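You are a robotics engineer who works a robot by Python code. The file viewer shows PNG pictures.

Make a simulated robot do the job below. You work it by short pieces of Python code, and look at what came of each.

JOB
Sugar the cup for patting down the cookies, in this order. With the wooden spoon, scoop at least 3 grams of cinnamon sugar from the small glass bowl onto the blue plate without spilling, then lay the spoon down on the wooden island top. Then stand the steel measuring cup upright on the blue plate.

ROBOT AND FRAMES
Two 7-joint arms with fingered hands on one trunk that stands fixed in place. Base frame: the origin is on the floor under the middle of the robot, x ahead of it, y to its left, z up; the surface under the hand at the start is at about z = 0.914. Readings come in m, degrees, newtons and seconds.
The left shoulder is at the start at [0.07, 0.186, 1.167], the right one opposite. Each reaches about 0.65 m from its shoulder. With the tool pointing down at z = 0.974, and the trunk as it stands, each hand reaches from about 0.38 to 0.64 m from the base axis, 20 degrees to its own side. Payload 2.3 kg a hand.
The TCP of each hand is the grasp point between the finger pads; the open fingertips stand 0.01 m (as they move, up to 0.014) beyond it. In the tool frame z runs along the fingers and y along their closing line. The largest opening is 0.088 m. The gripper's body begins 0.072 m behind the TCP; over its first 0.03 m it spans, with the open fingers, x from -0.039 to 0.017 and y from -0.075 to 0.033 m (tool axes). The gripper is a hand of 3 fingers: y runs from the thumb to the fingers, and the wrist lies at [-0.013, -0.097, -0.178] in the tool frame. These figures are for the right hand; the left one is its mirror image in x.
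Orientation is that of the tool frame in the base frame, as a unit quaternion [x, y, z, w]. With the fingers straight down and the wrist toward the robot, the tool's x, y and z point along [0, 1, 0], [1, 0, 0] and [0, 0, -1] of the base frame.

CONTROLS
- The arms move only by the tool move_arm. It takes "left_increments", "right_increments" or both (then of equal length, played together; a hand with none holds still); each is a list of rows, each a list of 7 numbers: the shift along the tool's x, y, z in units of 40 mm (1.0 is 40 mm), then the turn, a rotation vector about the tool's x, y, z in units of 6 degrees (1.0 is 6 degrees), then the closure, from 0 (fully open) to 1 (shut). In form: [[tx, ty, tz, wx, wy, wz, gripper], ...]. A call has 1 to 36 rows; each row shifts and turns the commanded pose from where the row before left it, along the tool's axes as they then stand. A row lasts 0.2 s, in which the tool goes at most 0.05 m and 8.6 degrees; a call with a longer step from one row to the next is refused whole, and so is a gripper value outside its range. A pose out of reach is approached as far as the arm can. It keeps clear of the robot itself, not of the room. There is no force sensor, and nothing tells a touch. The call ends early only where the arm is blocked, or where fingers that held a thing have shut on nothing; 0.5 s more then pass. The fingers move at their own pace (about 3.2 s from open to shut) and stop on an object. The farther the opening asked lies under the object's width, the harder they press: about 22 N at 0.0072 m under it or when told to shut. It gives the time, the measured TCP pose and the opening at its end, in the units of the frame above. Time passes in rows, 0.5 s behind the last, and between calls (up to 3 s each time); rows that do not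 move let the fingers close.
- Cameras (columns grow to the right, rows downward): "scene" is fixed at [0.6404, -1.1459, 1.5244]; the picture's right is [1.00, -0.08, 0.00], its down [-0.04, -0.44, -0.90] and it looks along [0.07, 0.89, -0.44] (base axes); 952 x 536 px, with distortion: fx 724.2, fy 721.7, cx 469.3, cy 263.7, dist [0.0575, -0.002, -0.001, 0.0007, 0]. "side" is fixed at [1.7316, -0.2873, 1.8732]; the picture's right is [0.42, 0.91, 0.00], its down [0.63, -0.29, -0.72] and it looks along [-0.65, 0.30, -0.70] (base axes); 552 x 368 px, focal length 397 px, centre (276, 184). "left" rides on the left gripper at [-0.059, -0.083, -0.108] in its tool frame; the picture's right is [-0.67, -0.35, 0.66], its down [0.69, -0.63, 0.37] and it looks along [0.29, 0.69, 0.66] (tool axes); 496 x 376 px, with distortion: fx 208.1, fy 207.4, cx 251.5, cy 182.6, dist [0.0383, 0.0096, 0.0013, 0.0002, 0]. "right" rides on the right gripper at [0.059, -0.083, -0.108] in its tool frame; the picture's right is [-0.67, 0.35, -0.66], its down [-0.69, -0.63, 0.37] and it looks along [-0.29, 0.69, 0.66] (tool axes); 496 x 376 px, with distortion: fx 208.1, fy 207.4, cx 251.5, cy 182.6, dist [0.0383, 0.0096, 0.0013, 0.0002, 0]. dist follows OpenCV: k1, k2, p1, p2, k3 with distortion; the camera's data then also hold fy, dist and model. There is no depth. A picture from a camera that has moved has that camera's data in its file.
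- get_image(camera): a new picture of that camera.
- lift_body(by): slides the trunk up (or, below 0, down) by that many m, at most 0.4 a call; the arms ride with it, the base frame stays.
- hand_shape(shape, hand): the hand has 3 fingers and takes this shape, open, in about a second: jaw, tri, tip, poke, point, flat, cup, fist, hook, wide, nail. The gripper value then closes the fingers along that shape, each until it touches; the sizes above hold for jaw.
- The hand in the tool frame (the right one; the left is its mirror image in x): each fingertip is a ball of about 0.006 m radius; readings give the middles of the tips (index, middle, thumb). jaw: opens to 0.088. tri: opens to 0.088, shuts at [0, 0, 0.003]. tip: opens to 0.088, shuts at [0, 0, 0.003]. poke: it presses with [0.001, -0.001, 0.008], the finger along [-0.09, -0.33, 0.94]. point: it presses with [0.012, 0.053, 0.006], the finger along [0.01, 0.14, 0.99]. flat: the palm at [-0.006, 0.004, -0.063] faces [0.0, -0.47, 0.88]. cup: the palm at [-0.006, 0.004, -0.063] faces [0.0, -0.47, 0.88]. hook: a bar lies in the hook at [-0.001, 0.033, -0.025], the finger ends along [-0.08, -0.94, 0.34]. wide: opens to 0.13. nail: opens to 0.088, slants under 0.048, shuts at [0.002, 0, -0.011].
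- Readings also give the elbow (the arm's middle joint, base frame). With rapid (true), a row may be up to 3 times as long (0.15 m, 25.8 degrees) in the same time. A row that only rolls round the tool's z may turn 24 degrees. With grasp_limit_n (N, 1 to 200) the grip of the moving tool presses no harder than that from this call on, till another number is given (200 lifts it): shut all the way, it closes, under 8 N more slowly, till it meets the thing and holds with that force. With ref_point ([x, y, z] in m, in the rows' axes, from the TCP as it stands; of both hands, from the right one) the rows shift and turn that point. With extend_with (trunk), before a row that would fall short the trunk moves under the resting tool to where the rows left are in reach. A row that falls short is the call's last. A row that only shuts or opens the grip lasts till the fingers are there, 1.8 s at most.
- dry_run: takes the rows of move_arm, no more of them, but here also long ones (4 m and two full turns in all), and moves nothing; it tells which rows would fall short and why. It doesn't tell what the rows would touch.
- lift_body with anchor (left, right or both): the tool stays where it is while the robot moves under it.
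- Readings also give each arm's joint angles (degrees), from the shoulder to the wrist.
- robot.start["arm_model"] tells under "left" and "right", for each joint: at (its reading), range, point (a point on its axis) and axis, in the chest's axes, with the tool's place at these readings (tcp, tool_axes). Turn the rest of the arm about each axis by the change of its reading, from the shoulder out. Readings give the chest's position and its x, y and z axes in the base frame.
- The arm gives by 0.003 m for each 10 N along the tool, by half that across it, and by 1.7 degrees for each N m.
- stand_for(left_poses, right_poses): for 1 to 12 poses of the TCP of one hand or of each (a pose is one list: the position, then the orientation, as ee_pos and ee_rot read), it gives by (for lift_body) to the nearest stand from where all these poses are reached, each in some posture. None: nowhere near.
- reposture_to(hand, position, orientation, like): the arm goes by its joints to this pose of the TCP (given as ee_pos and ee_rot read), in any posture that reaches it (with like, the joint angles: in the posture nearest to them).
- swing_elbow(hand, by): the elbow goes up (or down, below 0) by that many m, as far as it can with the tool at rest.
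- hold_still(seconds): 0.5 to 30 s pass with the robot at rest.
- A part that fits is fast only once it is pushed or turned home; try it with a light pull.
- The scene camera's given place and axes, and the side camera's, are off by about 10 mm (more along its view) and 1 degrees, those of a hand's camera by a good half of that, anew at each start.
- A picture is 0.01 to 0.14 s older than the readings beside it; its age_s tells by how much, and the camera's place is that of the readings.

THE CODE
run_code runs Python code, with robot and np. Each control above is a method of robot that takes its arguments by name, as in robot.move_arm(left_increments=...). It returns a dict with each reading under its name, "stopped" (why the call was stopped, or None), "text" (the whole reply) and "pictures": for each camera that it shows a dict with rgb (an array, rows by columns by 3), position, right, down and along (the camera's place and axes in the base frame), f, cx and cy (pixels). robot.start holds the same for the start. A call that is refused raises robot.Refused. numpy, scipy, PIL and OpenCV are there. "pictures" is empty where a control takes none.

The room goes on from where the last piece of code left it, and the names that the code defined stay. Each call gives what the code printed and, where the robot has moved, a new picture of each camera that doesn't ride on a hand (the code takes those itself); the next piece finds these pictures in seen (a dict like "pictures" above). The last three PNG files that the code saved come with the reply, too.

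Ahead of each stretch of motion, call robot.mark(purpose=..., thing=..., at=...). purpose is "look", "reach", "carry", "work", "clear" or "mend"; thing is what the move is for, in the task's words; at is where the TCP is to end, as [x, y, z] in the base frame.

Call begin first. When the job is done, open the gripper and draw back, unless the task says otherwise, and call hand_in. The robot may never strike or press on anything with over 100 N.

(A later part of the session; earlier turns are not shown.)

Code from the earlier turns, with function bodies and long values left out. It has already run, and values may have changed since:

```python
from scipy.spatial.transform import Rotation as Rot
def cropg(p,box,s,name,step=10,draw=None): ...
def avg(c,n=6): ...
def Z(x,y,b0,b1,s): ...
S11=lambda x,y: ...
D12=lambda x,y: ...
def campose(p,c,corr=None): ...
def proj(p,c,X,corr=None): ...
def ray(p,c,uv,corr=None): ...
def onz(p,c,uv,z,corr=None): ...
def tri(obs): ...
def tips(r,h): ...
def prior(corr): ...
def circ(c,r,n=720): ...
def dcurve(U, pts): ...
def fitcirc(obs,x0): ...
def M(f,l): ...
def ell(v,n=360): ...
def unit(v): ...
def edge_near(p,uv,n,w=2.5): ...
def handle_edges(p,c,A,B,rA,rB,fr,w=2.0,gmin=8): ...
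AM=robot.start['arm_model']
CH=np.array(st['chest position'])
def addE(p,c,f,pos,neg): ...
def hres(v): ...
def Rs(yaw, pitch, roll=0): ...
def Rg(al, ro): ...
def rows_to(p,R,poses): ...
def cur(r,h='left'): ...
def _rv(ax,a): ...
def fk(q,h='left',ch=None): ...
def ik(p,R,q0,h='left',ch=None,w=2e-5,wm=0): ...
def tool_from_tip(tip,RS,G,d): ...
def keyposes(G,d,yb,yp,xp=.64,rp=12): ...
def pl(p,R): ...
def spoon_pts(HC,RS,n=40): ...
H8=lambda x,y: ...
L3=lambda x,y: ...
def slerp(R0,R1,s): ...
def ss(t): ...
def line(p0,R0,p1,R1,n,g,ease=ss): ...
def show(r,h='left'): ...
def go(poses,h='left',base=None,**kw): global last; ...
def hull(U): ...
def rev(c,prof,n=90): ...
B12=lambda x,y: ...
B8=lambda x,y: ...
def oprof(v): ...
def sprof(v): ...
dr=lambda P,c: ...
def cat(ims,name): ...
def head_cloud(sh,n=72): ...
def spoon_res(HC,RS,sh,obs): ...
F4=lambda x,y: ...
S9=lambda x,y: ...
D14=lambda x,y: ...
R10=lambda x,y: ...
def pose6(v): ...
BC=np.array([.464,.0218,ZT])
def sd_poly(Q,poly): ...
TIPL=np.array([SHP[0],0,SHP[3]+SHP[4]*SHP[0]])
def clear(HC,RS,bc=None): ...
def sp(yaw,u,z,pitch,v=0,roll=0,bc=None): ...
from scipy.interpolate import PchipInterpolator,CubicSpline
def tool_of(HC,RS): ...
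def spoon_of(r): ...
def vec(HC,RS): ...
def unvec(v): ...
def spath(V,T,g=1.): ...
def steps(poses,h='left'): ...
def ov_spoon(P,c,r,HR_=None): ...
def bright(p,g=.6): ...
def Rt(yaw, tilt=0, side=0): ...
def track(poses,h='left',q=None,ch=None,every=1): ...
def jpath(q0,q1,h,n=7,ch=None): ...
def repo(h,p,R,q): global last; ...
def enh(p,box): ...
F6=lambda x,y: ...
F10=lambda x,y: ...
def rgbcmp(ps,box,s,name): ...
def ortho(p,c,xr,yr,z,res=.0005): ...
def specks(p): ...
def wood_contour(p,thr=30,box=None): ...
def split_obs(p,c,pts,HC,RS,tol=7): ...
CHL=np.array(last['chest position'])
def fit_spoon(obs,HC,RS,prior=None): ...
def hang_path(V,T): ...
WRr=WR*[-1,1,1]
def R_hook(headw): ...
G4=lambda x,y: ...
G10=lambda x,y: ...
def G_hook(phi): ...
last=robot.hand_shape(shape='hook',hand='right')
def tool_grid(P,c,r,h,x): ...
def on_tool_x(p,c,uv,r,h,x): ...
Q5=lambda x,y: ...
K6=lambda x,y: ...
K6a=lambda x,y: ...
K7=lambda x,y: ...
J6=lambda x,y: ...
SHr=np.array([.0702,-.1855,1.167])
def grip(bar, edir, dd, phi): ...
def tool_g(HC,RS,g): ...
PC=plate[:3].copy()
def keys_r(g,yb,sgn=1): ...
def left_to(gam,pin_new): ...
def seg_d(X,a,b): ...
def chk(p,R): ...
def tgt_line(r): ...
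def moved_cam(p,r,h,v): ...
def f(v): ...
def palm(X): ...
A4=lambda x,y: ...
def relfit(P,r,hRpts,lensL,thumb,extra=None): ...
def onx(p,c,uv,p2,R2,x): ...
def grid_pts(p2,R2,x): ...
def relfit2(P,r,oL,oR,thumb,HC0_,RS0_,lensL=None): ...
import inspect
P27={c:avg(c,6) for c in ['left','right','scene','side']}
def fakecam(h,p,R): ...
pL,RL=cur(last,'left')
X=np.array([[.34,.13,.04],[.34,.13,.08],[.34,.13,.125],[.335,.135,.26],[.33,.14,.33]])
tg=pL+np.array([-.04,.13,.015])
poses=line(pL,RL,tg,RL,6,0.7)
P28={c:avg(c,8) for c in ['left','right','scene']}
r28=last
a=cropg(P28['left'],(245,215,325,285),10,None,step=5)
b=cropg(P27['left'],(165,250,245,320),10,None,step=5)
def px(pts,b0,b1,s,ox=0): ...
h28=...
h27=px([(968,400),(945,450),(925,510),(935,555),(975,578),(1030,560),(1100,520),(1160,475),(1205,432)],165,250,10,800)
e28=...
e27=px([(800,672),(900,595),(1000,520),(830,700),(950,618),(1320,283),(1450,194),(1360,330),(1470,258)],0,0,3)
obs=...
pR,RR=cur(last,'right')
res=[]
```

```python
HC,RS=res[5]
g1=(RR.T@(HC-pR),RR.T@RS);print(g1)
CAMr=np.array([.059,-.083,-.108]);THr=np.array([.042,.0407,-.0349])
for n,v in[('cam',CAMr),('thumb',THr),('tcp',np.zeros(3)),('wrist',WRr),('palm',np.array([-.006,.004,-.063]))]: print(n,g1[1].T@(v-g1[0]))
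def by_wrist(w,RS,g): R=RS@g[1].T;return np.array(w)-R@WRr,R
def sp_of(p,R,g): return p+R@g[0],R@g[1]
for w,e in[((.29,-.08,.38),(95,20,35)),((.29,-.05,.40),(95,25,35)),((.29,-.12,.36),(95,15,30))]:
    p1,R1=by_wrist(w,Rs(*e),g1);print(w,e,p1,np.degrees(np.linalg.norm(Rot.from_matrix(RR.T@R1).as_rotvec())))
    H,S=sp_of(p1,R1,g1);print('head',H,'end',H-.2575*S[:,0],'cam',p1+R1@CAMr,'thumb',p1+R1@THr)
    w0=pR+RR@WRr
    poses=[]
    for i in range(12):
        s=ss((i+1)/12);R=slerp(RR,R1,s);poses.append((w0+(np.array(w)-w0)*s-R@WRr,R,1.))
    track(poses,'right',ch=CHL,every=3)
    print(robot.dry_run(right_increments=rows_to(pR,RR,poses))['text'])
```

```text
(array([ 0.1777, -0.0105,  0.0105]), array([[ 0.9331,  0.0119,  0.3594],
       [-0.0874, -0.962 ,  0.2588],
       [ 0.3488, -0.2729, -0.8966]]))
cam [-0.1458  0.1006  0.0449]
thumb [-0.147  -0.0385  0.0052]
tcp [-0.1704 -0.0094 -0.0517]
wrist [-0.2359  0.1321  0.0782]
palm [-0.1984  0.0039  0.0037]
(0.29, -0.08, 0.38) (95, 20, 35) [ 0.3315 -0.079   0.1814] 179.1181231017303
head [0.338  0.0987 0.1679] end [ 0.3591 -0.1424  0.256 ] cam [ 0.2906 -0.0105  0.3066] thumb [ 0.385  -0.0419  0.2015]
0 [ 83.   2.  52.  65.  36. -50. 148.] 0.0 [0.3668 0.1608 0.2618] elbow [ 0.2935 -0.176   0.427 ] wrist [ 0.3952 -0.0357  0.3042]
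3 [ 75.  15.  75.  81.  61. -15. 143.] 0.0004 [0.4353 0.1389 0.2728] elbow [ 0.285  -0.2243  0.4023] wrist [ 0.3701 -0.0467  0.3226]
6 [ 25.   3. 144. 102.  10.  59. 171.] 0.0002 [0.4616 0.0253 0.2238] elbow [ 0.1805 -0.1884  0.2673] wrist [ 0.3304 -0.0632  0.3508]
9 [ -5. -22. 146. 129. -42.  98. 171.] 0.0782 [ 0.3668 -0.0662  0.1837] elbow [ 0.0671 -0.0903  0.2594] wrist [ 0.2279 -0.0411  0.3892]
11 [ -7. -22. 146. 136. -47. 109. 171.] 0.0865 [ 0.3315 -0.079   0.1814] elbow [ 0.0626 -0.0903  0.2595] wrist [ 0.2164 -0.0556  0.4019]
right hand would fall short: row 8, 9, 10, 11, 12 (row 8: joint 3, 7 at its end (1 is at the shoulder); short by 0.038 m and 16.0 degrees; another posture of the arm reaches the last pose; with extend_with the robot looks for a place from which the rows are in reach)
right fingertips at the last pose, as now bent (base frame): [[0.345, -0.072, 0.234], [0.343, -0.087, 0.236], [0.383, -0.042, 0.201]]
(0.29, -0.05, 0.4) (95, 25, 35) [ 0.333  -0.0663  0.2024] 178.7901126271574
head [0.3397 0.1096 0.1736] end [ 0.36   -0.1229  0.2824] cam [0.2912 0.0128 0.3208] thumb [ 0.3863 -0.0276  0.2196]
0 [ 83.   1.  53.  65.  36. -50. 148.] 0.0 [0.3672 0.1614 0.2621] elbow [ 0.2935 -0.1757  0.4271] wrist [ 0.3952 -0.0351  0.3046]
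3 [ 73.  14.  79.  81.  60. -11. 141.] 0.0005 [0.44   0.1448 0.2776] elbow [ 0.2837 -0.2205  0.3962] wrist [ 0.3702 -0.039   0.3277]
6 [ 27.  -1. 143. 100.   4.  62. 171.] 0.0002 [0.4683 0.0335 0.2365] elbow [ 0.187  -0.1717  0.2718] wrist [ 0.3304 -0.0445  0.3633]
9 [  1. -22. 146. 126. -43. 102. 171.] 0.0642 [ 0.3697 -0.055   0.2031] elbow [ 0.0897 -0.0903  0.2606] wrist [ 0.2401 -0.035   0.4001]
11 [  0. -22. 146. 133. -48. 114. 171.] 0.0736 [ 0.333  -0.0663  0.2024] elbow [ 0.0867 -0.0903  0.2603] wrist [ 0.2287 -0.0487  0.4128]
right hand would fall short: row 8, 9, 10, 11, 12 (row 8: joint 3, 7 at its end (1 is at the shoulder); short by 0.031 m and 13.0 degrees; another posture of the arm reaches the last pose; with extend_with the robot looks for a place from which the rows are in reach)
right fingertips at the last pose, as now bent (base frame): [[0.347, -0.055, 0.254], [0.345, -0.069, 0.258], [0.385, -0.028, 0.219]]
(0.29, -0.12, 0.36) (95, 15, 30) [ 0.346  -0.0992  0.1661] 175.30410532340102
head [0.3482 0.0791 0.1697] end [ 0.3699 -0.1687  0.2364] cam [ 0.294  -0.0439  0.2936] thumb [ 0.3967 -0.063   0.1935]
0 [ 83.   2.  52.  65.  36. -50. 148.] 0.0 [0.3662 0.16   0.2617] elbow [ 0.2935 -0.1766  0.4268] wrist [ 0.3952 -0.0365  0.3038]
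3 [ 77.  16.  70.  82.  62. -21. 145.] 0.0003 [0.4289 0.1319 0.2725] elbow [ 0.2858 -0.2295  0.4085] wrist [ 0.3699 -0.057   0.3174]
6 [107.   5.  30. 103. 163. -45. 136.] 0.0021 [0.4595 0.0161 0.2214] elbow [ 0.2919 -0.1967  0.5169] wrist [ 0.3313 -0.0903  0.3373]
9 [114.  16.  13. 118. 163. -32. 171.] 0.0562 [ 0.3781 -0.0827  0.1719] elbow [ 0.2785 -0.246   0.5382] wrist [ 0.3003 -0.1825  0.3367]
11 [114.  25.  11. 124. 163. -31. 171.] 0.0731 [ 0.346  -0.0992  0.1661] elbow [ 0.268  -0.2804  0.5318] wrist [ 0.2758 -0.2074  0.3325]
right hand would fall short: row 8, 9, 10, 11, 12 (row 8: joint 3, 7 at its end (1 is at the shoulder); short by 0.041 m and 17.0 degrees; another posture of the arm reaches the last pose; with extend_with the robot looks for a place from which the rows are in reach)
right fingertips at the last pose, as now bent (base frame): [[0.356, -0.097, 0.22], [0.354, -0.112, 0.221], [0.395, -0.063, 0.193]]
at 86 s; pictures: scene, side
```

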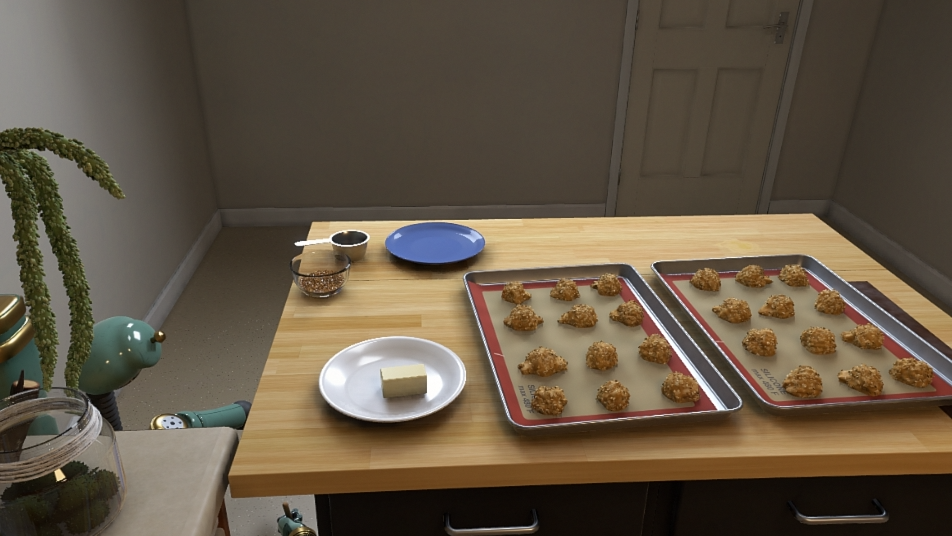

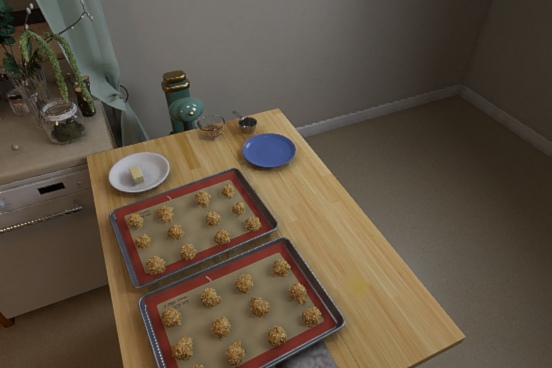

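```python
print(BC,PC,CH,CHL,SHr)
def sols(p,R,h='right',ch=None,n=14,seed=0):
    rg=np.array(AM[h]['range']);rs=np.random.RandomState(seed);out=[]
    for i in range(n):
        q,e=ik(p,R,rs.uniform(rg[:,0],rg[:,1]),h,ch=ch,w=1e-6,wm=1e-3)
        if e<1e-3 and not any(np.abs(q-o).max()<8 for o in out): out.append(q)
    return out
K=[('above',*sp(90,-5,55,50)),('in',*sp(90,-10,12,60)),('mid',*sp(90,28,11,37)),('lvl',*sp(90,42,70,0)),
   ('pl0',np.array([.645,.16,.985]),Rs(60,0,0)),('pl1',np.array([.65,.165,.96]),Rs(62,25,-35)),('pl2',np.array([.65,.165,.96]),Rs(63,40,-55)),('transit',np.array([.338,.1,1.0]),Rs(95,20,35))]
for n,H,S in K:
    p,R=tool_g(H,S,g1);print(n,'wrist',p+R@WRr,'cam',p+R@CAMr,'d',np.linalg.norm(p+R@WRr-SHr))
    for q in sols(p,R): print('    ',np.round(q),'elbow',fk(q,'right')[2][3])
```

```text
[0.464  0.0218 0.915 ] [0.6702 0.1786 0.9346] [0.0048 0.0032 1.1672] [0.0023 0.0007 0.4678] [ 0.0702 -0.1855  1.167 ]
above wrist [ 0.3319 -0.1056  1.2317] cam [ 0.3634 -0.0732  1.1413] d 0.28113216638955124
     [ 130.   31.   58.  113.   60.   77. -110.] elbow [ 0.2354 -0.2851  1.2918]
     [ -57.  146. -112.  113.   55.   84. -114.] elbow [ 0.2447 -0.2959  1.268 ]
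     [ 135.   28.   52.  113. -118.  -73.   73.] elbow [ 0.2293 -0.2763  1.3058]
     [  90.   35.  106.  113.   37.  105. -133.] elbow [ 0.2691 -0.3003  1.1745]
     [ 121.   34.   69.  113.   55.   85. -115.] elbow [ 0.246  -0.2972  1.2641]
in wrist [ 0.3319 -0.0633  1.206 ] cam [ 0.3634 -0.0471  1.1113] d 0.29140778497676134
     [ 128.   18.   55.  110.   59.   82. -108.] elbow [ 0.2533 -0.2395  1.2949]
     [  52.    2.  146.  110.  158. -114.   -6.] elbow [ 0.2631 -0.1803  1.0422]
     [ 134.   14.   47.  110. -116.  -75.   76.] elbow [ 0.2427 -0.223   1.314 ]
     [ 116.   24.   69.  110.   51.   94. -115.] elbow [ 0.2686 -0.2598  1.2561]
mid wrist [ 0.3319 -0.1283  1.1534] cam [ 0.3634 -0.0764  1.0726] d 0.2681761492741261
     [118.  35.  52. 117.  43.  69. -90.] elbow [ 0.2517 -0.3004  1.2487]
     [ -65.  144. -124.  117.   42.   71.  -92.] elbow [ 0.2524 -0.3059  1.2388]
     [ 123.   31.   46.  117. -136.  -65.   95.] elbow [ 0.2502 -0.2902  1.2642]
     [  67.   40.  113.  117.   24.   93. -126.] elbow [ 0.2477 -0.3168  1.1032]
     [  91.   43.   86.  117.   34.   84. -109.] elbow [ 0.2528 -0.325   1.1675]
lvl wrist [ 0.3319 -0.2153  1.0594] cam [ 0.3634 -0.1253  1.0261] d 0.28447092578049105
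     [ 99.  53.  50. 112.   7.  37. -54.] elbow [ 0.2236 -0.3565  1.1756]
     [  59.   59.  101.  112. -159.  -43.   88.] elbow [ 0.1908 -0.3691  1.0992]
     [ 66.  59.  93. 112.  20.  42. -87.] elbow [ 0.1955 -0.3699  1.111 ]
pl0 wrist [0.4126 0.0218 1.0632] cam [0.4849 0.0841 1.0299] d 0.4135185851216455
     [ 80.  -5.  76.  54.  31.  68. -59.] elbow [ 0.2915 -0.1421  1.1228]
     [  94.  -14.   44.   54. -122.  -56.  135.] elbow [ 0.2894 -0.1166  1.167 ]
     [ 54. -12. 131.  54. 163. -72.  91.] elbow [ 0.2571 -0.1222  1.0492]
     [  91.  -11.   52.   54. -129.  -60.  132.] elbow [ 0.2918 -0.1256  1.1569]
     [ 65.  -6. 107.  54.   4.  73. -76.] elbow [ 0.2769 -0.141   1.077 ]
pl1 wrist [0.4121 0.0437 1.049 ] cam [0.4883 0.0913 1.0026] d 0.42822658626896026
     [ 75. -13.  81.  41.  -5.  71. -84.] elbow [ 0.279  -0.1118  1.1057]
     [ 61. -15. 115.  41. 144. -66.  82.] elbow [ 0.2642 -0.107   1.0721]
     [  89.  -21.   40.   41. -146.  -67.  114.] elbow [ 0.2783 -0.0906  1.1448]
pl2 wrist [0.4249 0.0312 1.0631] cam [0.4986 0.0759 1.0103] d 0.42841512878560484
     [ 78. -11.  79.  41. -17.  61. -96.] elbow [ 0.2842 -0.1187  1.1168]
     [ 66. -12. 109.  41. 138. -55.  71.] elbow [ 0.274  -0.1167  1.0863]
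     [  93.  -21.   31.   41. -157.  -60.  106.] elbow [ 0.2794 -0.0909  1.1583]
     [  69.  -11.  103.   41.  -38.   56. -107.] elbow [ 0.2766 -0.1183  1.0917]
transit wrist [ 0.29   -0.0787  1.2121] cam [ 0.2906 -0.0092  1.1386] d 0.24849215555873078
     [128.  27.  62. 124. -87. -69.  97.] elbow [ 0.2446 -0.2712  1.2897]
     [158.  -4.  27. 124. -46. -26.  73.] elbow [ 0.1728 -0.1578  1.3707]
     [129.  27.  61. 124.  94.  68. -83.] elbow [ 0.2435 -0.2698  1.2922]
     [115.  31.  76. 124.  87.  82. -83.] elbow [ 0.2601 -0.2858  1.2487]
at 86 s; pictures: none, as the robot has not moved
```

```python
def jp2(qs,ch,g=None):
    g=g or g1
    for q in qs:
        p,R,pts=fk(q,'right',ch);H,S=sp_of(p,R,g)
        print('tip',np.round(H+S@TIPL,3),'end',np.round(H-.2575*S[:,0],3),'tcp',np.round(p,3),'wr',np.round(pts[5],3),'el',np.round(pts[3],3),'cam',np.round(p+R@CAMr,3),'th',np.round(p+R@THr,3))
q0=np.array(last['right_joint angles'])
p1,R1=by_wrist((.29,-.06,.40),Rs(95,20,40),g1)
q1,e=ik(p1,R1,np.array([100,20,60,120,-87,-69,97.]),'right',ch=CHL,w=1e-4,wm=5e-4);print(q1,e)
jp2([q0+(q1-q0)*s for s in np.linspace(0,1,11)],CHL)
```

```text
[ 102.4084   19.3697   58.8346  118.3269 -107.5435  -68.3806  110.3209] 0.00016113355580795935
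tip [0.354 0.136 0.041] end [0.327 0.098 0.338] tcp [0.357 0.157 0.261] wr [ 0.393 -0.038  0.304] el [ 0.294 -0.179  0.429] cam [0.394 0.019 0.221] th [0.303 0.131 0.228]
tip [0.363 0.121 0.038] end [0.286 0.079 0.326] tcp [0.317 0.143 0.253] wr [ 0.385 -0.039  0.312] el [ 0.295 -0.186  0.436] cam [0.391 0.017 0.228] th [0.278 0.106 0.212]
tip [0.373 0.114 0.043] end [0.253 0.052 0.311] tcp [0.283 0.123 0.244] wr [ 0.377 -0.04   0.321] el [ 0.296 -0.192  0.444] cam [0.387 0.017 0.238] th [0.262 0.078 0.197]
tip [0.382 0.113 0.052] end [0.23  0.02  0.295] tcp [0.255 0.096 0.232] wr [ 0.369 -0.041  0.33 ] el [ 0.297 -0.199  0.452] cam [0.38  0.018 0.249] th [0.255 0.048 0.184]
tip [0.386 0.118 0.066] end [ 0.22  -0.016  0.278] tcp [0.236 0.066 0.22 ] wr [ 0.36  -0.042  0.339] el [ 0.297 -0.206  0.459] cam [0.371 0.02  0.261] th [0.256 0.021 0.173]
tip [0.386 0.125 0.083] end [ 0.221 -0.051  0.263] tcp [0.227 0.034 0.207] wr [ 0.35  -0.044  0.349] el [ 0.296 -0.212  0.467] cam [0.36  0.022 0.273] th [ 0.266 -0.003  0.166]
tip [0.38  0.135 0.101] end [ 0.234 -0.082  0.251] tcp [0.229 0.004 0.196] wr [ 0.339 -0.046  0.359] el [ 0.295 -0.219  0.474] cam [0.347 0.022 0.285] th [ 0.283 -0.022  0.163]
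tip [0.369 0.143 0.12 ] end [ 0.256 -0.106  0.244] tcp [ 0.241 -0.023  0.188] wr [ 0.328 -0.049  0.37 ] el [ 0.294 -0.226  0.482] cam [0.332 0.021 0.297] th [ 0.304 -0.034  0.166]
tip [0.355 0.15  0.138] end [ 0.285 -0.122  0.245] tcp [ 0.26  -0.044  0.185] wr [ 0.316 -0.052  0.38 ] el [ 0.292 -0.232  0.489] cam [0.316 0.019 0.307] th [ 0.328 -0.038  0.175]
tip [0.34  0.155 0.155] end [ 0.317 -0.128  0.254] tcp [ 0.286 -0.057  0.188] wr [ 0.303 -0.056  0.39 ] el [ 0.29  -0.239  0.497] cam [0.301 0.014 0.317] th [ 0.351 -0.036  0.191]
tip [0.325 0.158 0.171] end [ 0.347 -0.125  0.271] tcp [ 0.315 -0.061  0.199] wr [ 0.29 -0.06  0.4 ] el [ 0.287 -0.245  0.504] cam [0.287 0.009 0.326] th [ 0.371 -0.026  0.214]
at 86 s; pictures: none, as the robot has not moved
```

```python
def trap(n,ramp=3):
    v=np.minimum(1,np.minimum(np.arange(1,n+1),np.arange(n,0,-1))/(ramp+1.));return np.cumsum(v)/v.sum()
Rf0=fk(q0,'right',CHL)[1];w0=pR+RR@WRr
wx=PchipInterpolator([0,.3,.55,1],[w0[0],.405,.395,.295])
poses=[]
for s in trap(28):
    p,R,pts=fk(q0+(q1-q0)*s,'right',CHL);R=R@slerp(Rf0.T@RR,np.eye(3),s)
    w=w0+(np.array([.295,-.06,.41])-w0)*s;w[0]=wx(s)
    poses.append((w-R@WRr,R,1.))
print(steps(poses,'right'))
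for p,R,_ in poses[::3]:
    H,S=sp_of(p,R,g1);print('tip',H+S@TIPL,'end',H-.2575*S[:,0],'tcp',p,'cam',p+R@CAMr)
track(poses,'right',ch=CHL,every=4)
print(robot.dry_run(right_increments=rows_to(pR,RR,poses))['text'])
assert steps(poses,'right')[1].max()<8.55
robot.mark(purpose='mend',thing='wooden spoon',at=[float(x) for x in poses[-1][0]])
go(poses,'right')
P29={c:avg(c,8) for c in ['left','right','scene']};r29=last
cropg(P29['left'],(0,0,496,376),3,'a.png',step=20)
cat([cropg(bright(P28['right']),(0,0,400,260),2,None,step=20),cropg(bright(P29['right']),(0,0,400,260),2,None,step=20)],'b.png')
print(last['right_elbow'])
```

```text
(array([ 3.1,  6.2,  9.6, 13.1, 13.4, 13.6, 13.8, 13.9, 13.9, 14. , 14.1, 14. , 13.9, 13.7, 13.4, 13.1, 12.5, 11.8, 10.9,  9.9,  8.8,  7.8,  6.8,  6.2,  5.9,
        4.7,  3.4,  1.8]), array([1.7, 3.5, 5.2, 6.9, 7. , 7. , 7. , 7. , 7.1, 7.1, 7.1, 7.1, 7.1, 7.1, 7.1, 7.1, 7.1, 7.1, 7.1, 7.1, 7.1, 7.1, 7.1, 7.1, 7.1, 5.3, 3.5, 1.8]))
tip [0.3594 0.136  0.0388] end [0.3284 0.0999 0.3358] tcp [0.3584 0.1589 0.2586] cam [0.3998 0.0216 0.22  ]
tip [0.379  0.1214 0.0391] end [0.3026 0.0809 0.3272] tcp [0.3338 0.1445 0.2542] cam [0.4078 0.0182 0.2291]
tip [0.4039 0.1114 0.0471] end [0.2765 0.0458 0.3116] tcp [0.3053 0.1169 0.2448] cam [0.4146 0.0163 0.2431]
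tip [0.4239 0.1111 0.0622] end [0.2642 0.0035 0.2932] tcp [0.286  0.082  0.2324] cam [0.4166 0.0165 0.2586]
tip [0.4339 0.1179 0.0822] end [ 0.2658 -0.0403  0.2751] tcp [0.2767 0.0436 0.2185] cam [0.4117 0.0175 0.2745]
tip [0.4336 0.1284 0.1048] end [ 0.2822 -0.0798  0.2604] tcp [0.2798 0.0058 0.2055] cam [0.4012 0.0182 0.2902]
tip [0.4182 0.1393 0.128 ] end [ 0.3048 -0.1098  0.2527] tcp [ 0.2893 -0.0267  0.1962] cam [0.3803 0.0174 0.3048]
tip [0.3887 0.1484 0.1502] end [ 0.3275 -0.1269  0.2548] tcp [ 0.3015 -0.05    0.1936] cam [0.3493 0.015  0.3182]
tip [0.3503 0.155  0.171 ] end [ 0.3458 -0.1293  0.2692] tcp [ 0.3144 -0.061   0.2006] cam [0.3118 0.0111 0.3303]
tip [0.3294 0.1576 0.181 ] end [ 0.3518 -0.1251  0.2813] tcp [ 0.32   -0.0615  0.2086] cam [0.2916 0.009  0.3362]
0 [ 84.   1.  51.  63.  34. -53. 147.] 0.0001 [0.3584 0.1589 0.2586] elbow [ 0.2934 -0.1723  0.4277] wrist [ 0.3979 -0.035   0.3037]
4 [ 88.  -0.  46.  64.  23. -61. 139.] 0.0 [0.3235 0.1362 0.2515] elbow [ 0.2956 -0.1698  0.4451] wrist [ 0.4033 -0.0383  0.3177]
8 [ 94.  -1.  42.  68.   9. -67. 125.] 0.0 [0.2913 0.0942 0.2368] elbow [ 0.2967 -0.169   0.4665] wrist [ 0.4051 -0.0423  0.3349]
12 [100.  -1.  38.  74.  -6. -67. 110.] 0.0 [0.2767 0.0436 0.2185] elbow [ 0.2956 -0.1696  0.4897] wrist [ 0.4004 -0.0463  0.3521]
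16 [107.  -1.  35.  82. -22. -61.  96.] 0.0 [ 0.2826 -0.0058  0.2019] elbow [ 0.2916 -0.1699  0.5157] wrist [ 0.3885 -0.0503  0.3693]
20 [116.  -3.  31.  95. -38. -47.  89.] 0.0001 [ 0.2972 -0.0435  0.1935] elbow [ 0.281  -0.1651  0.5499] wrist [ 0.3594 -0.0543  0.3864]
24 [130. -12.  25. 111. -56. -25.  93.] 0.0001 [ 0.3144 -0.061   0.2006] elbow [ 0.2515 -0.1307  0.5931] wrist [ 0.3148 -0.0584  0.4036]
27 [138. -22.  20. 118. -65. -12. 101.] 0.0002 [ 0.32   -0.0615  0.2086] elbow [ 0.2245 -0.0949  0.6074] wrist [ 0.2951 -0.0599  0.4101]
every row is in reach
right fingertips at the last pose, as now bent (base frame): [[0.339, -0.055, 0.26], [0.336, -0.07, 0.263], [0.375, -0.026, 0.224]]
stopped None t 92.0 [0.3168, -0.0611, 0.2081] [0.744, 0.641, -0.144, -0.124] gap 0.0001 [[0.0073, -0.0011, -0.0549], [-0.0083, -0.0026, -0.0565], [0.035, 0.0432, -0.0364]] [133.9, -12.5, 26.2, 119.8, -84.9, -21.6, 115.8] [0.0022, 0.0008, 0.4692]
err mm [-3.203   0.381  -0.5106] deg [ 0.2209 -0.071   0.1029]
[0.2448, -0.1268, 0.607]
at 92 s; pictures: scene, side, a.png, b.png
```

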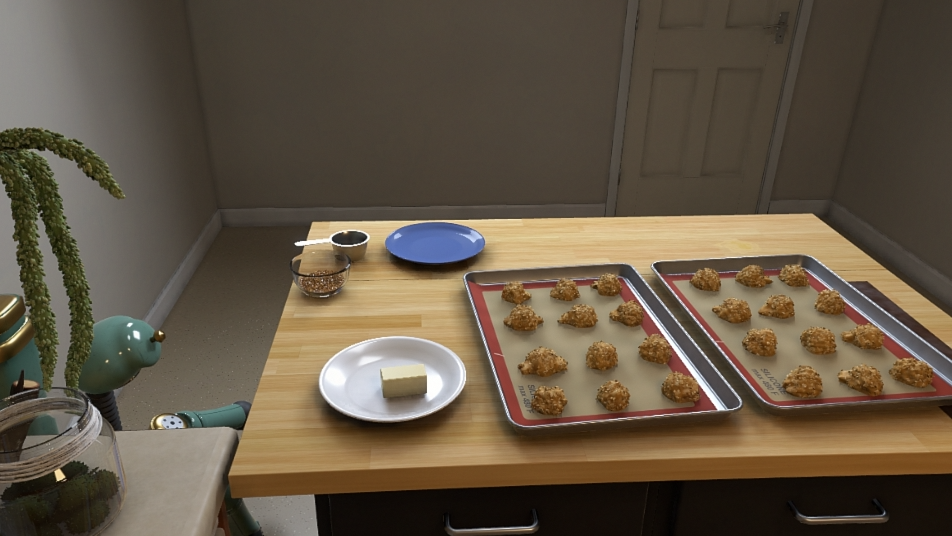

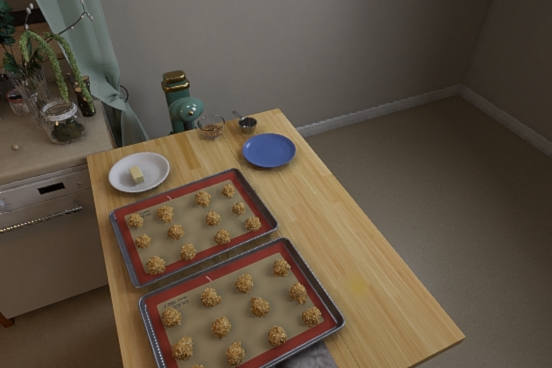

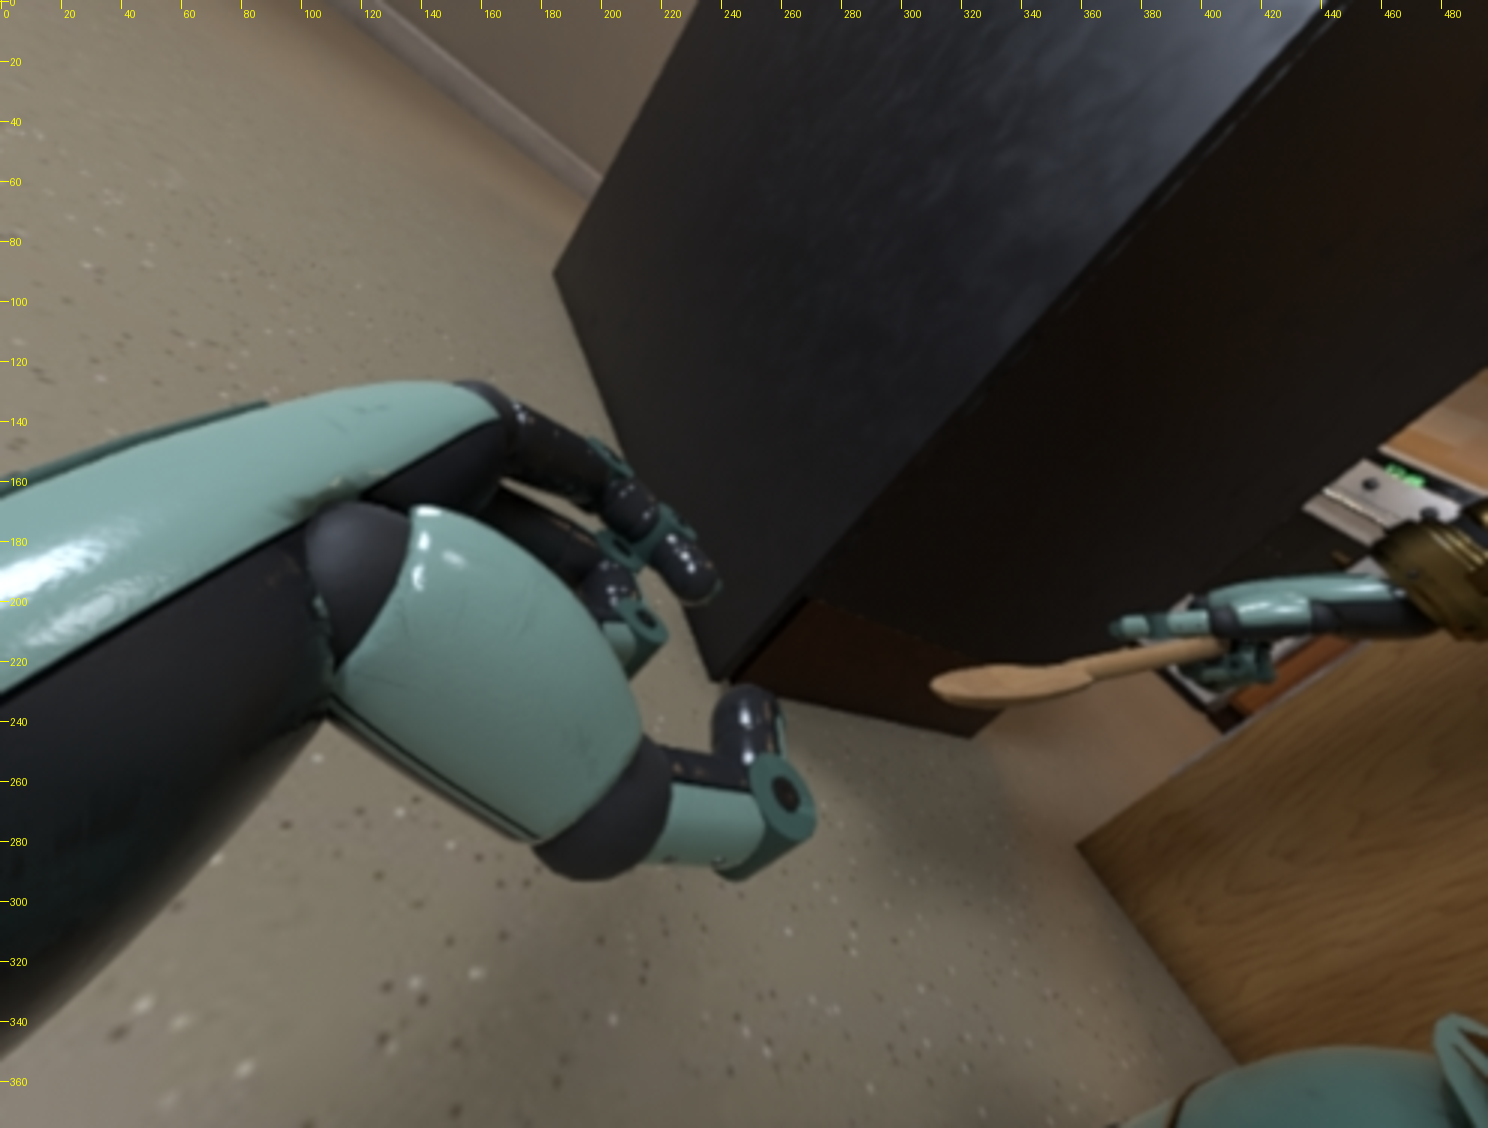

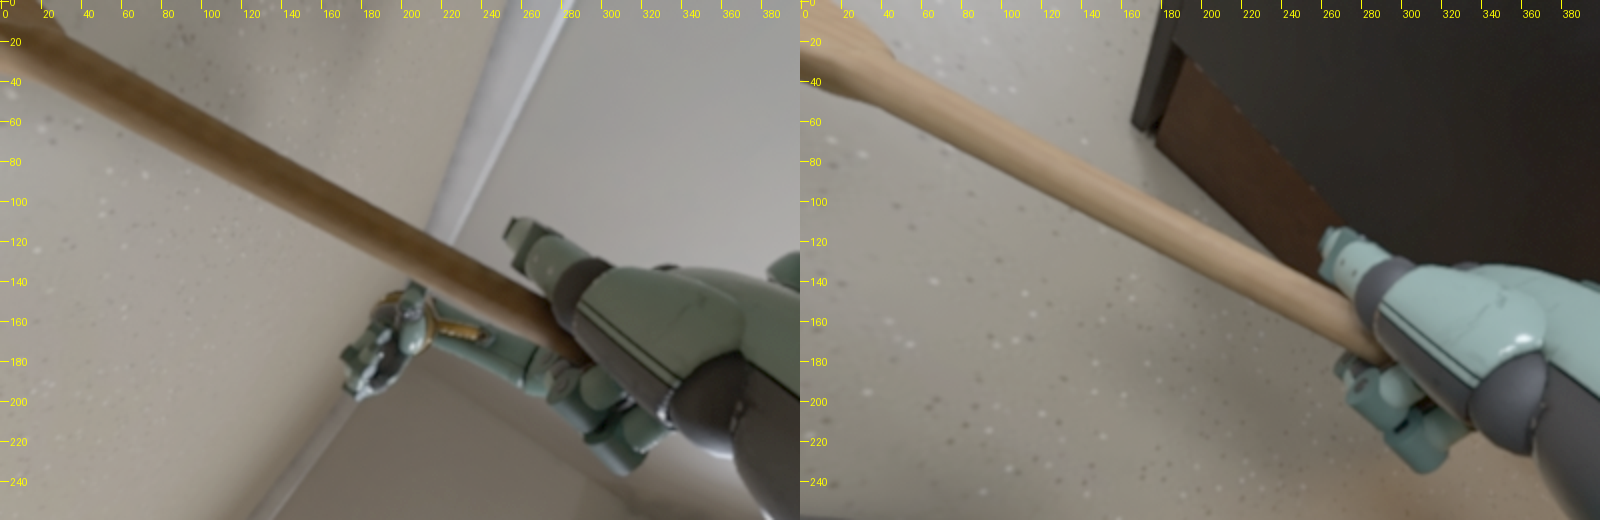

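```python
pR,RR=cur(last,'right');H,S=sp_of(pR,RR,g1)
cropg(P29['left'],(300,185,440,250),11,'a.png',step=5)
cropg(P29['left'],(300,185,440,250),11,'b.png',step=5,draw=ov_spoon(P29,'left',last,(H,S)))
cat([cropg(bright(P28['right']),(0,0,80,70),10,None,step=5),cropg(bright(P29['right']),(0,0,80,70),10,None,step=5)],'c.png')
```

```text
at 92 s; pictures: a.png, b.png, c.png
```

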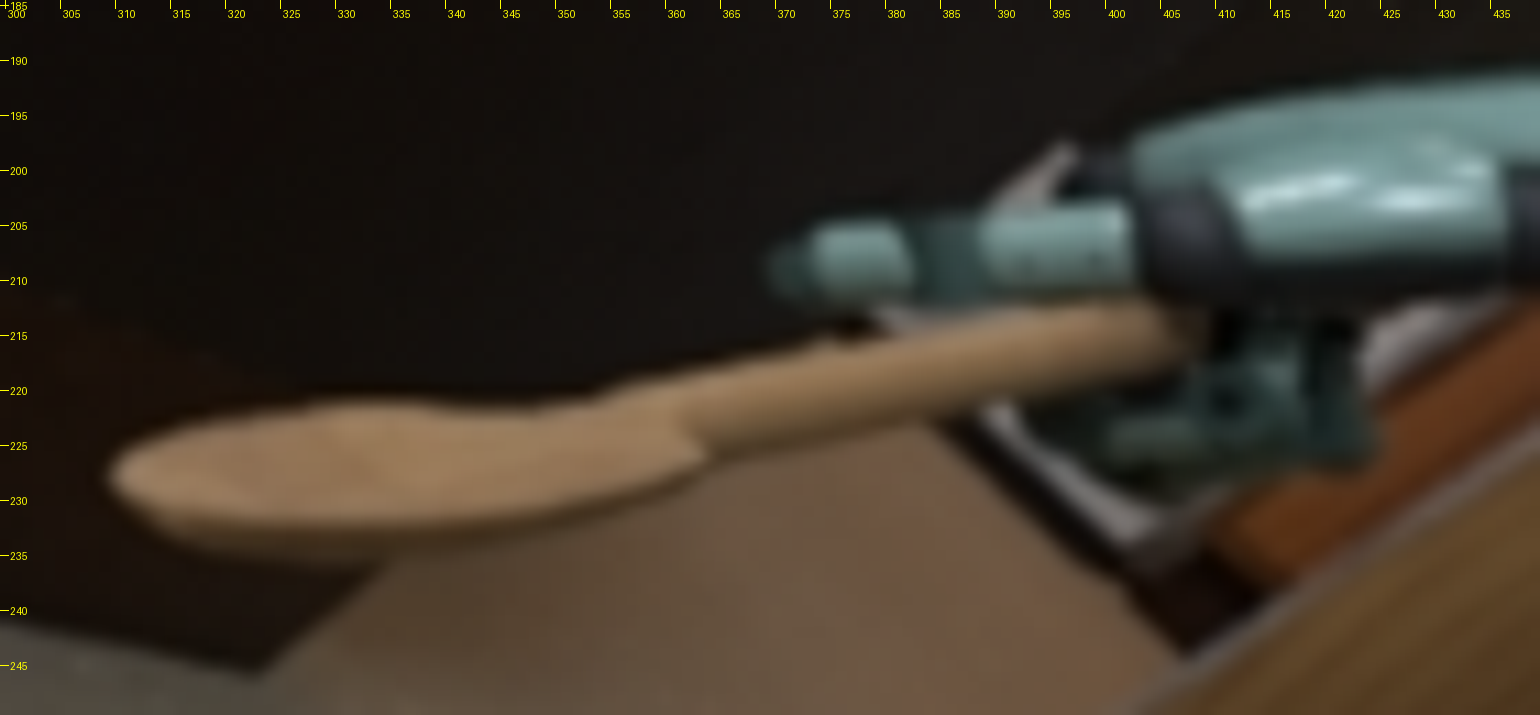

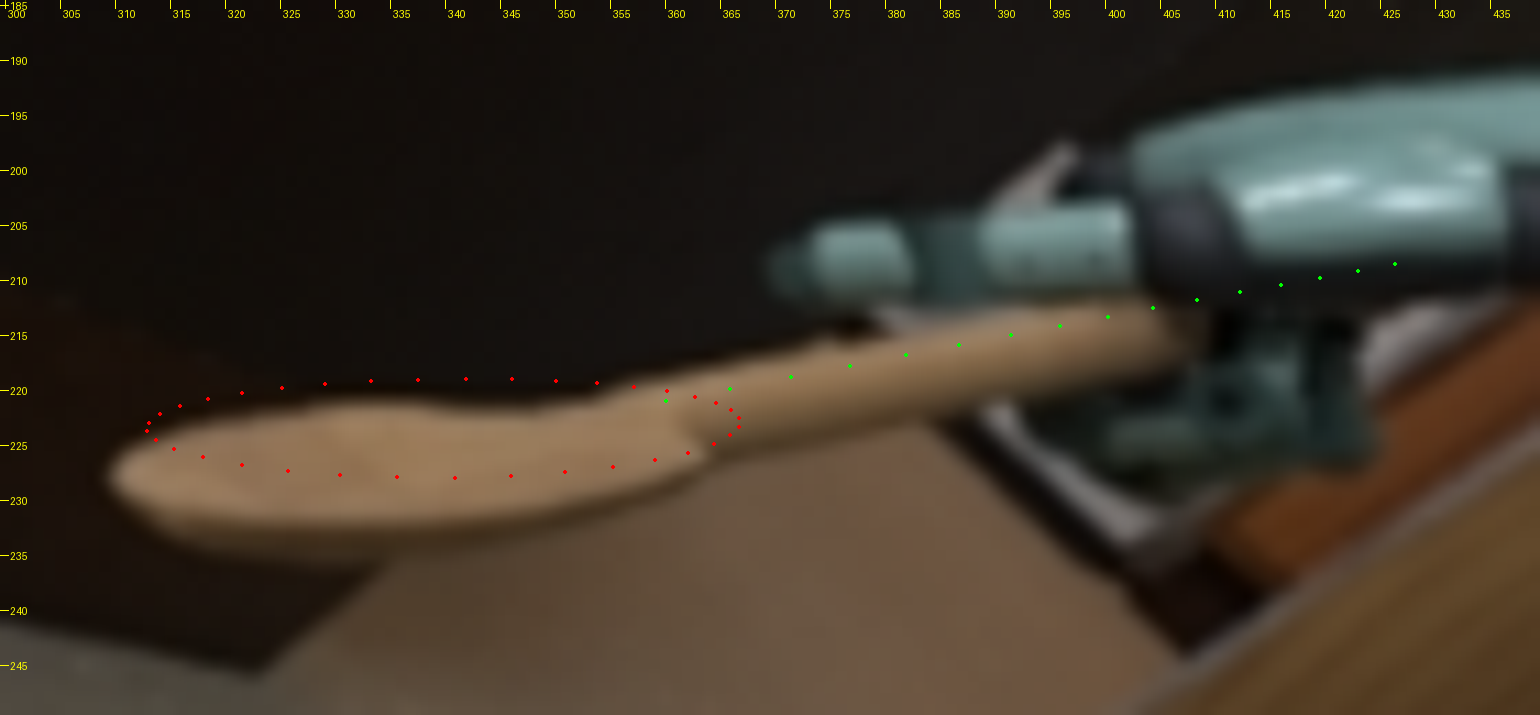

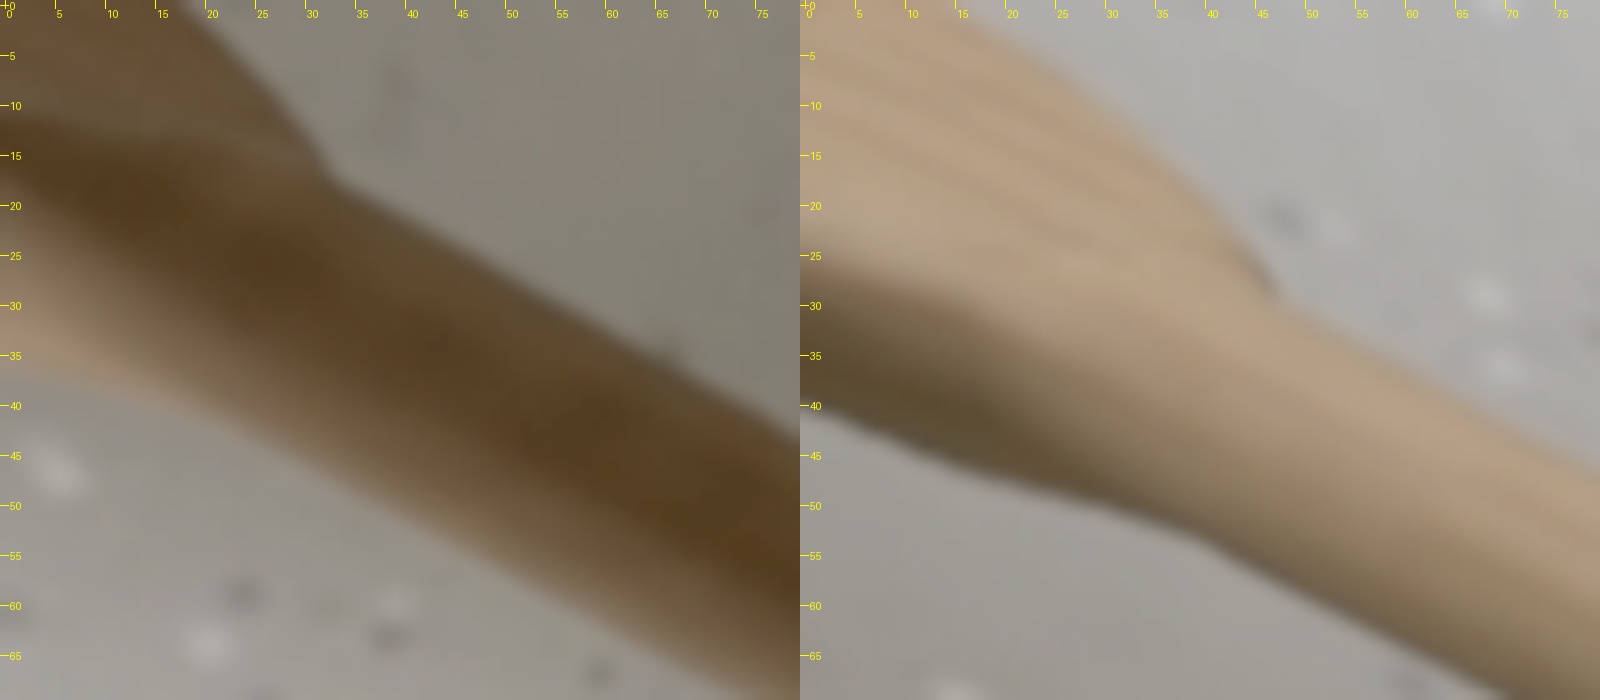

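```python
t29=px([(107,478),(135,443),(200,418),(300,406),(380,400),(480,405),(135,503),(200,520),(300,527),(400,525),(500,514),(600,494),(670,472),(706,453)],300,185,11)
e29=px([(660,380),(740,362),(900,333),(770,452),(880,430)],300,185,11)
er29=np.r_[px([(1350,332),(1450,387),(1590,467),(1250,568),(1350,622),(1480,692)],0,0,10,800),px([(1100,165),(1200,219),(1290,268),(1100,213),(1200,265),(1300,317)],0,0,2,800)]
hr29=px([(960,8),(1050,68),(1130,128),(1200,195),(1255,255)],0,0,10,800)
obs=[('top',P29['left'],'left',t29),('handle',P29['left'],'left',e29),('handle',P29['right'],'right',er29),('top',P29['right'],'right',hr29)]
HC,RS=fit_spoon(obs,H,S)
def rep(HC,RS,r=None):
    p,R=cur(r or last,'right');g=(R.T@(HC-p),R.T@RS);w=g[1].T@(WRr-g[0])
    print('HC',HC,'ypr',vec(HC,RS)[3:],'hc tool',g[0],'dir',g[1][:,0],'phi',np.degrees(np.arctan2(-w[1],w[2])),'wrist',w,'bar',g[0]-g[1][:,0]*g[0][0]/g[1][0,0]);return g
g2=rep(HC,RS);rep(*res[5],r28)
p28,R28=cur(r28,'right')
for n,a,b in[('knuckle mid',(1372/3,432/3),(320+878/9,120+588/9)),('knuckle idx',(1278/3,508/3),(320+762/9,120+690/9)),('thumb tip',(1088/3,630/3),(320+462/9,120+878/9))]:
    X,f=tri([(P27['left'],'left',np.array(a)-.5),(P28['left'],'left',np.array(b)-.5)]);v=R28.T@(X-p28);print(n,v,f,'now',pR+RR@v)
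print(tips(last,'left'),last['left_elbow'])
```

```text
rms 1.0235451082013263
HC [0.3288 0.1154 0.1858] ypr [95.3255 22.8031 37.9225] hc tool [ 0.1775 -0.0069  0.0161] dir [ 0.9174 -0.0713  0.3914] phi -58.3914468661045 wrist [-0.244   0.1274  0.0784] bar [ 0.      0.0069 -0.0596]
HC [0.3554 0.1353 0.0824] ypr [ 54.6864  80.7357 179.7511] hc tool [ 0.1777 -0.0105  0.0105] dir [ 0.9331 -0.0874  0.3488] phi -59.38829675181846 wrist [-0.2359  0.1321  0.0782] bar [ 0.      0.0061 -0.0559]
knuckle mid [-0.0098  0.0369 -0.0604] [-0.1117 -0.1049  0.2408  0.2169] now [ 0.3719 -0.0762  0.2511]
knuckle idx [ 0.0069  0.0337 -0.0608] [ 0.1355  0.1059 -0.2754 -0.2094] now [ 0.3714 -0.0592  0.2516]
thumb tip [ 0.0452  0.0278 -0.0509] [-0.3579  0.54    0.665  -1.0101] now [ 0.3675 -0.0205  0.2426]
[[0.3147 0.3059 0.1956]
 [0.2924 0.3377 0.1886]
 [0.2757 0.3069 0.1935]] [0.1833, 0.3638, 0.3813]
at 92 s; pictures: none, as the robot has not moved
```

```python
robot.mark(purpose='mend',thing='wooden spoon',at=[float(pR[0]),float(pR[1]),float(pR[2]+.64)])
last=robot.lift_body(by=.32);show(last,'right')
assert last['stopped'] is None
last=robot.lift_body(by=.32);show(last,'right');show(last,'left')
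P30={c:avg(c,8) for c in ['left','right','scene','side']};r30=last
cat([cropg(bright(P29['right']),(0,0,400,260),2,None,step=20),cropg(bright(P30['right']),(0,0,400,260),2,None,step=20)],'b.png')
cropg(P30['left'],(0,0,496,376),3,'a.png',step=20)
print(last['text'])
```

```text
stopped None t 96.4 [0.3181, -0.0618, 0.5277] [0.743, 0.641, -0.145, -0.125] gap 0.0001 [[0.0073, -0.0011, -0.0549], [-0.0083, -0.0026, -0.0565], [0.0328, 0.0444, -0.0367]] [133.7, -11.8, 26.4, 120.0, -85.6, -22.2, 116.0] [0.0028, 0.0033, 0.7878]
stopped None t 100.8 [0.3178, -0.0607, 0.8475] [0.745, 0.639, -0.146, -0.125] gap 0.0001 [[0.0073, -0.0011, -0.0549], [-0.0083, -0.0026, -0.0565], [0.0328, 0.0444, -0.0367]] [134.1, -11.9, 26.5, 120.3, -85.2, -22.0, 115.9] [0.0045, 0.0031, 1.1066]
stopped None t 100.8 [0.2969, 0.2973, 0.8306] [0.524, 0.524, -0.476, 0.474] gap 0.0269 [[-0.0027, 0.0191, -0.0096], [0.0074, -0.0033, -0.0406], [-0.0004, -0.0199, -0.0104]] [61.9, 53.1, 5.8, 53.6, -100.0, 105.7, 101.6] [0.0045, 0.0031, 1.1066]
t: 100.8
left_ee_pos: [0.2969, 0.2973, 0.8306]
left_ee_rot: [0.524, 0.524, -0.476, 0.474]
left_finger_gap: 0.0269
left_shape: nail
left_fingertips: [[-0.0027, 0.0191, -0.0096], [0.0074, -0.0033, -0.0406], [-0.0004, -0.0199, -0.0104]]
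left_joint angles: [61.9, 53.1, 5.8, 53.6, -100.0, 105.7, 101.6]
left_elbow: [0.1813, 0.3659, 1.0195]
right_ee_pos: [0.3178, -0.0607, 0.8475]
right_ee_rot: [0.745, 0.639, -0.146, -0.125]
right_finger_gap: 0.0001
right_shape: hook
right_fingertips: [[0.0073, -0.0011, -0.0549], [-0.0083, -0.0026, -0.0565], [0.0328, 0.0444, -0.0367]]
right_joint angles: [134.1, -11.9, 26.5, 120.3, -85.2, -22.0, 115.9]
right_elbow: [0.2442, -0.1272, 1.2479]
trunk travel left (down, up): [-0.665, 0.175]
chest position: [0.0045, 0.0031, 1.1066]
chest axes: [[1.0, 0.0, -0.004], [0.0, 1.0, -0.003], [0.004, 0.003, 1.0]]
at 101 s; pictures: scene, side, b.png, a.png
```

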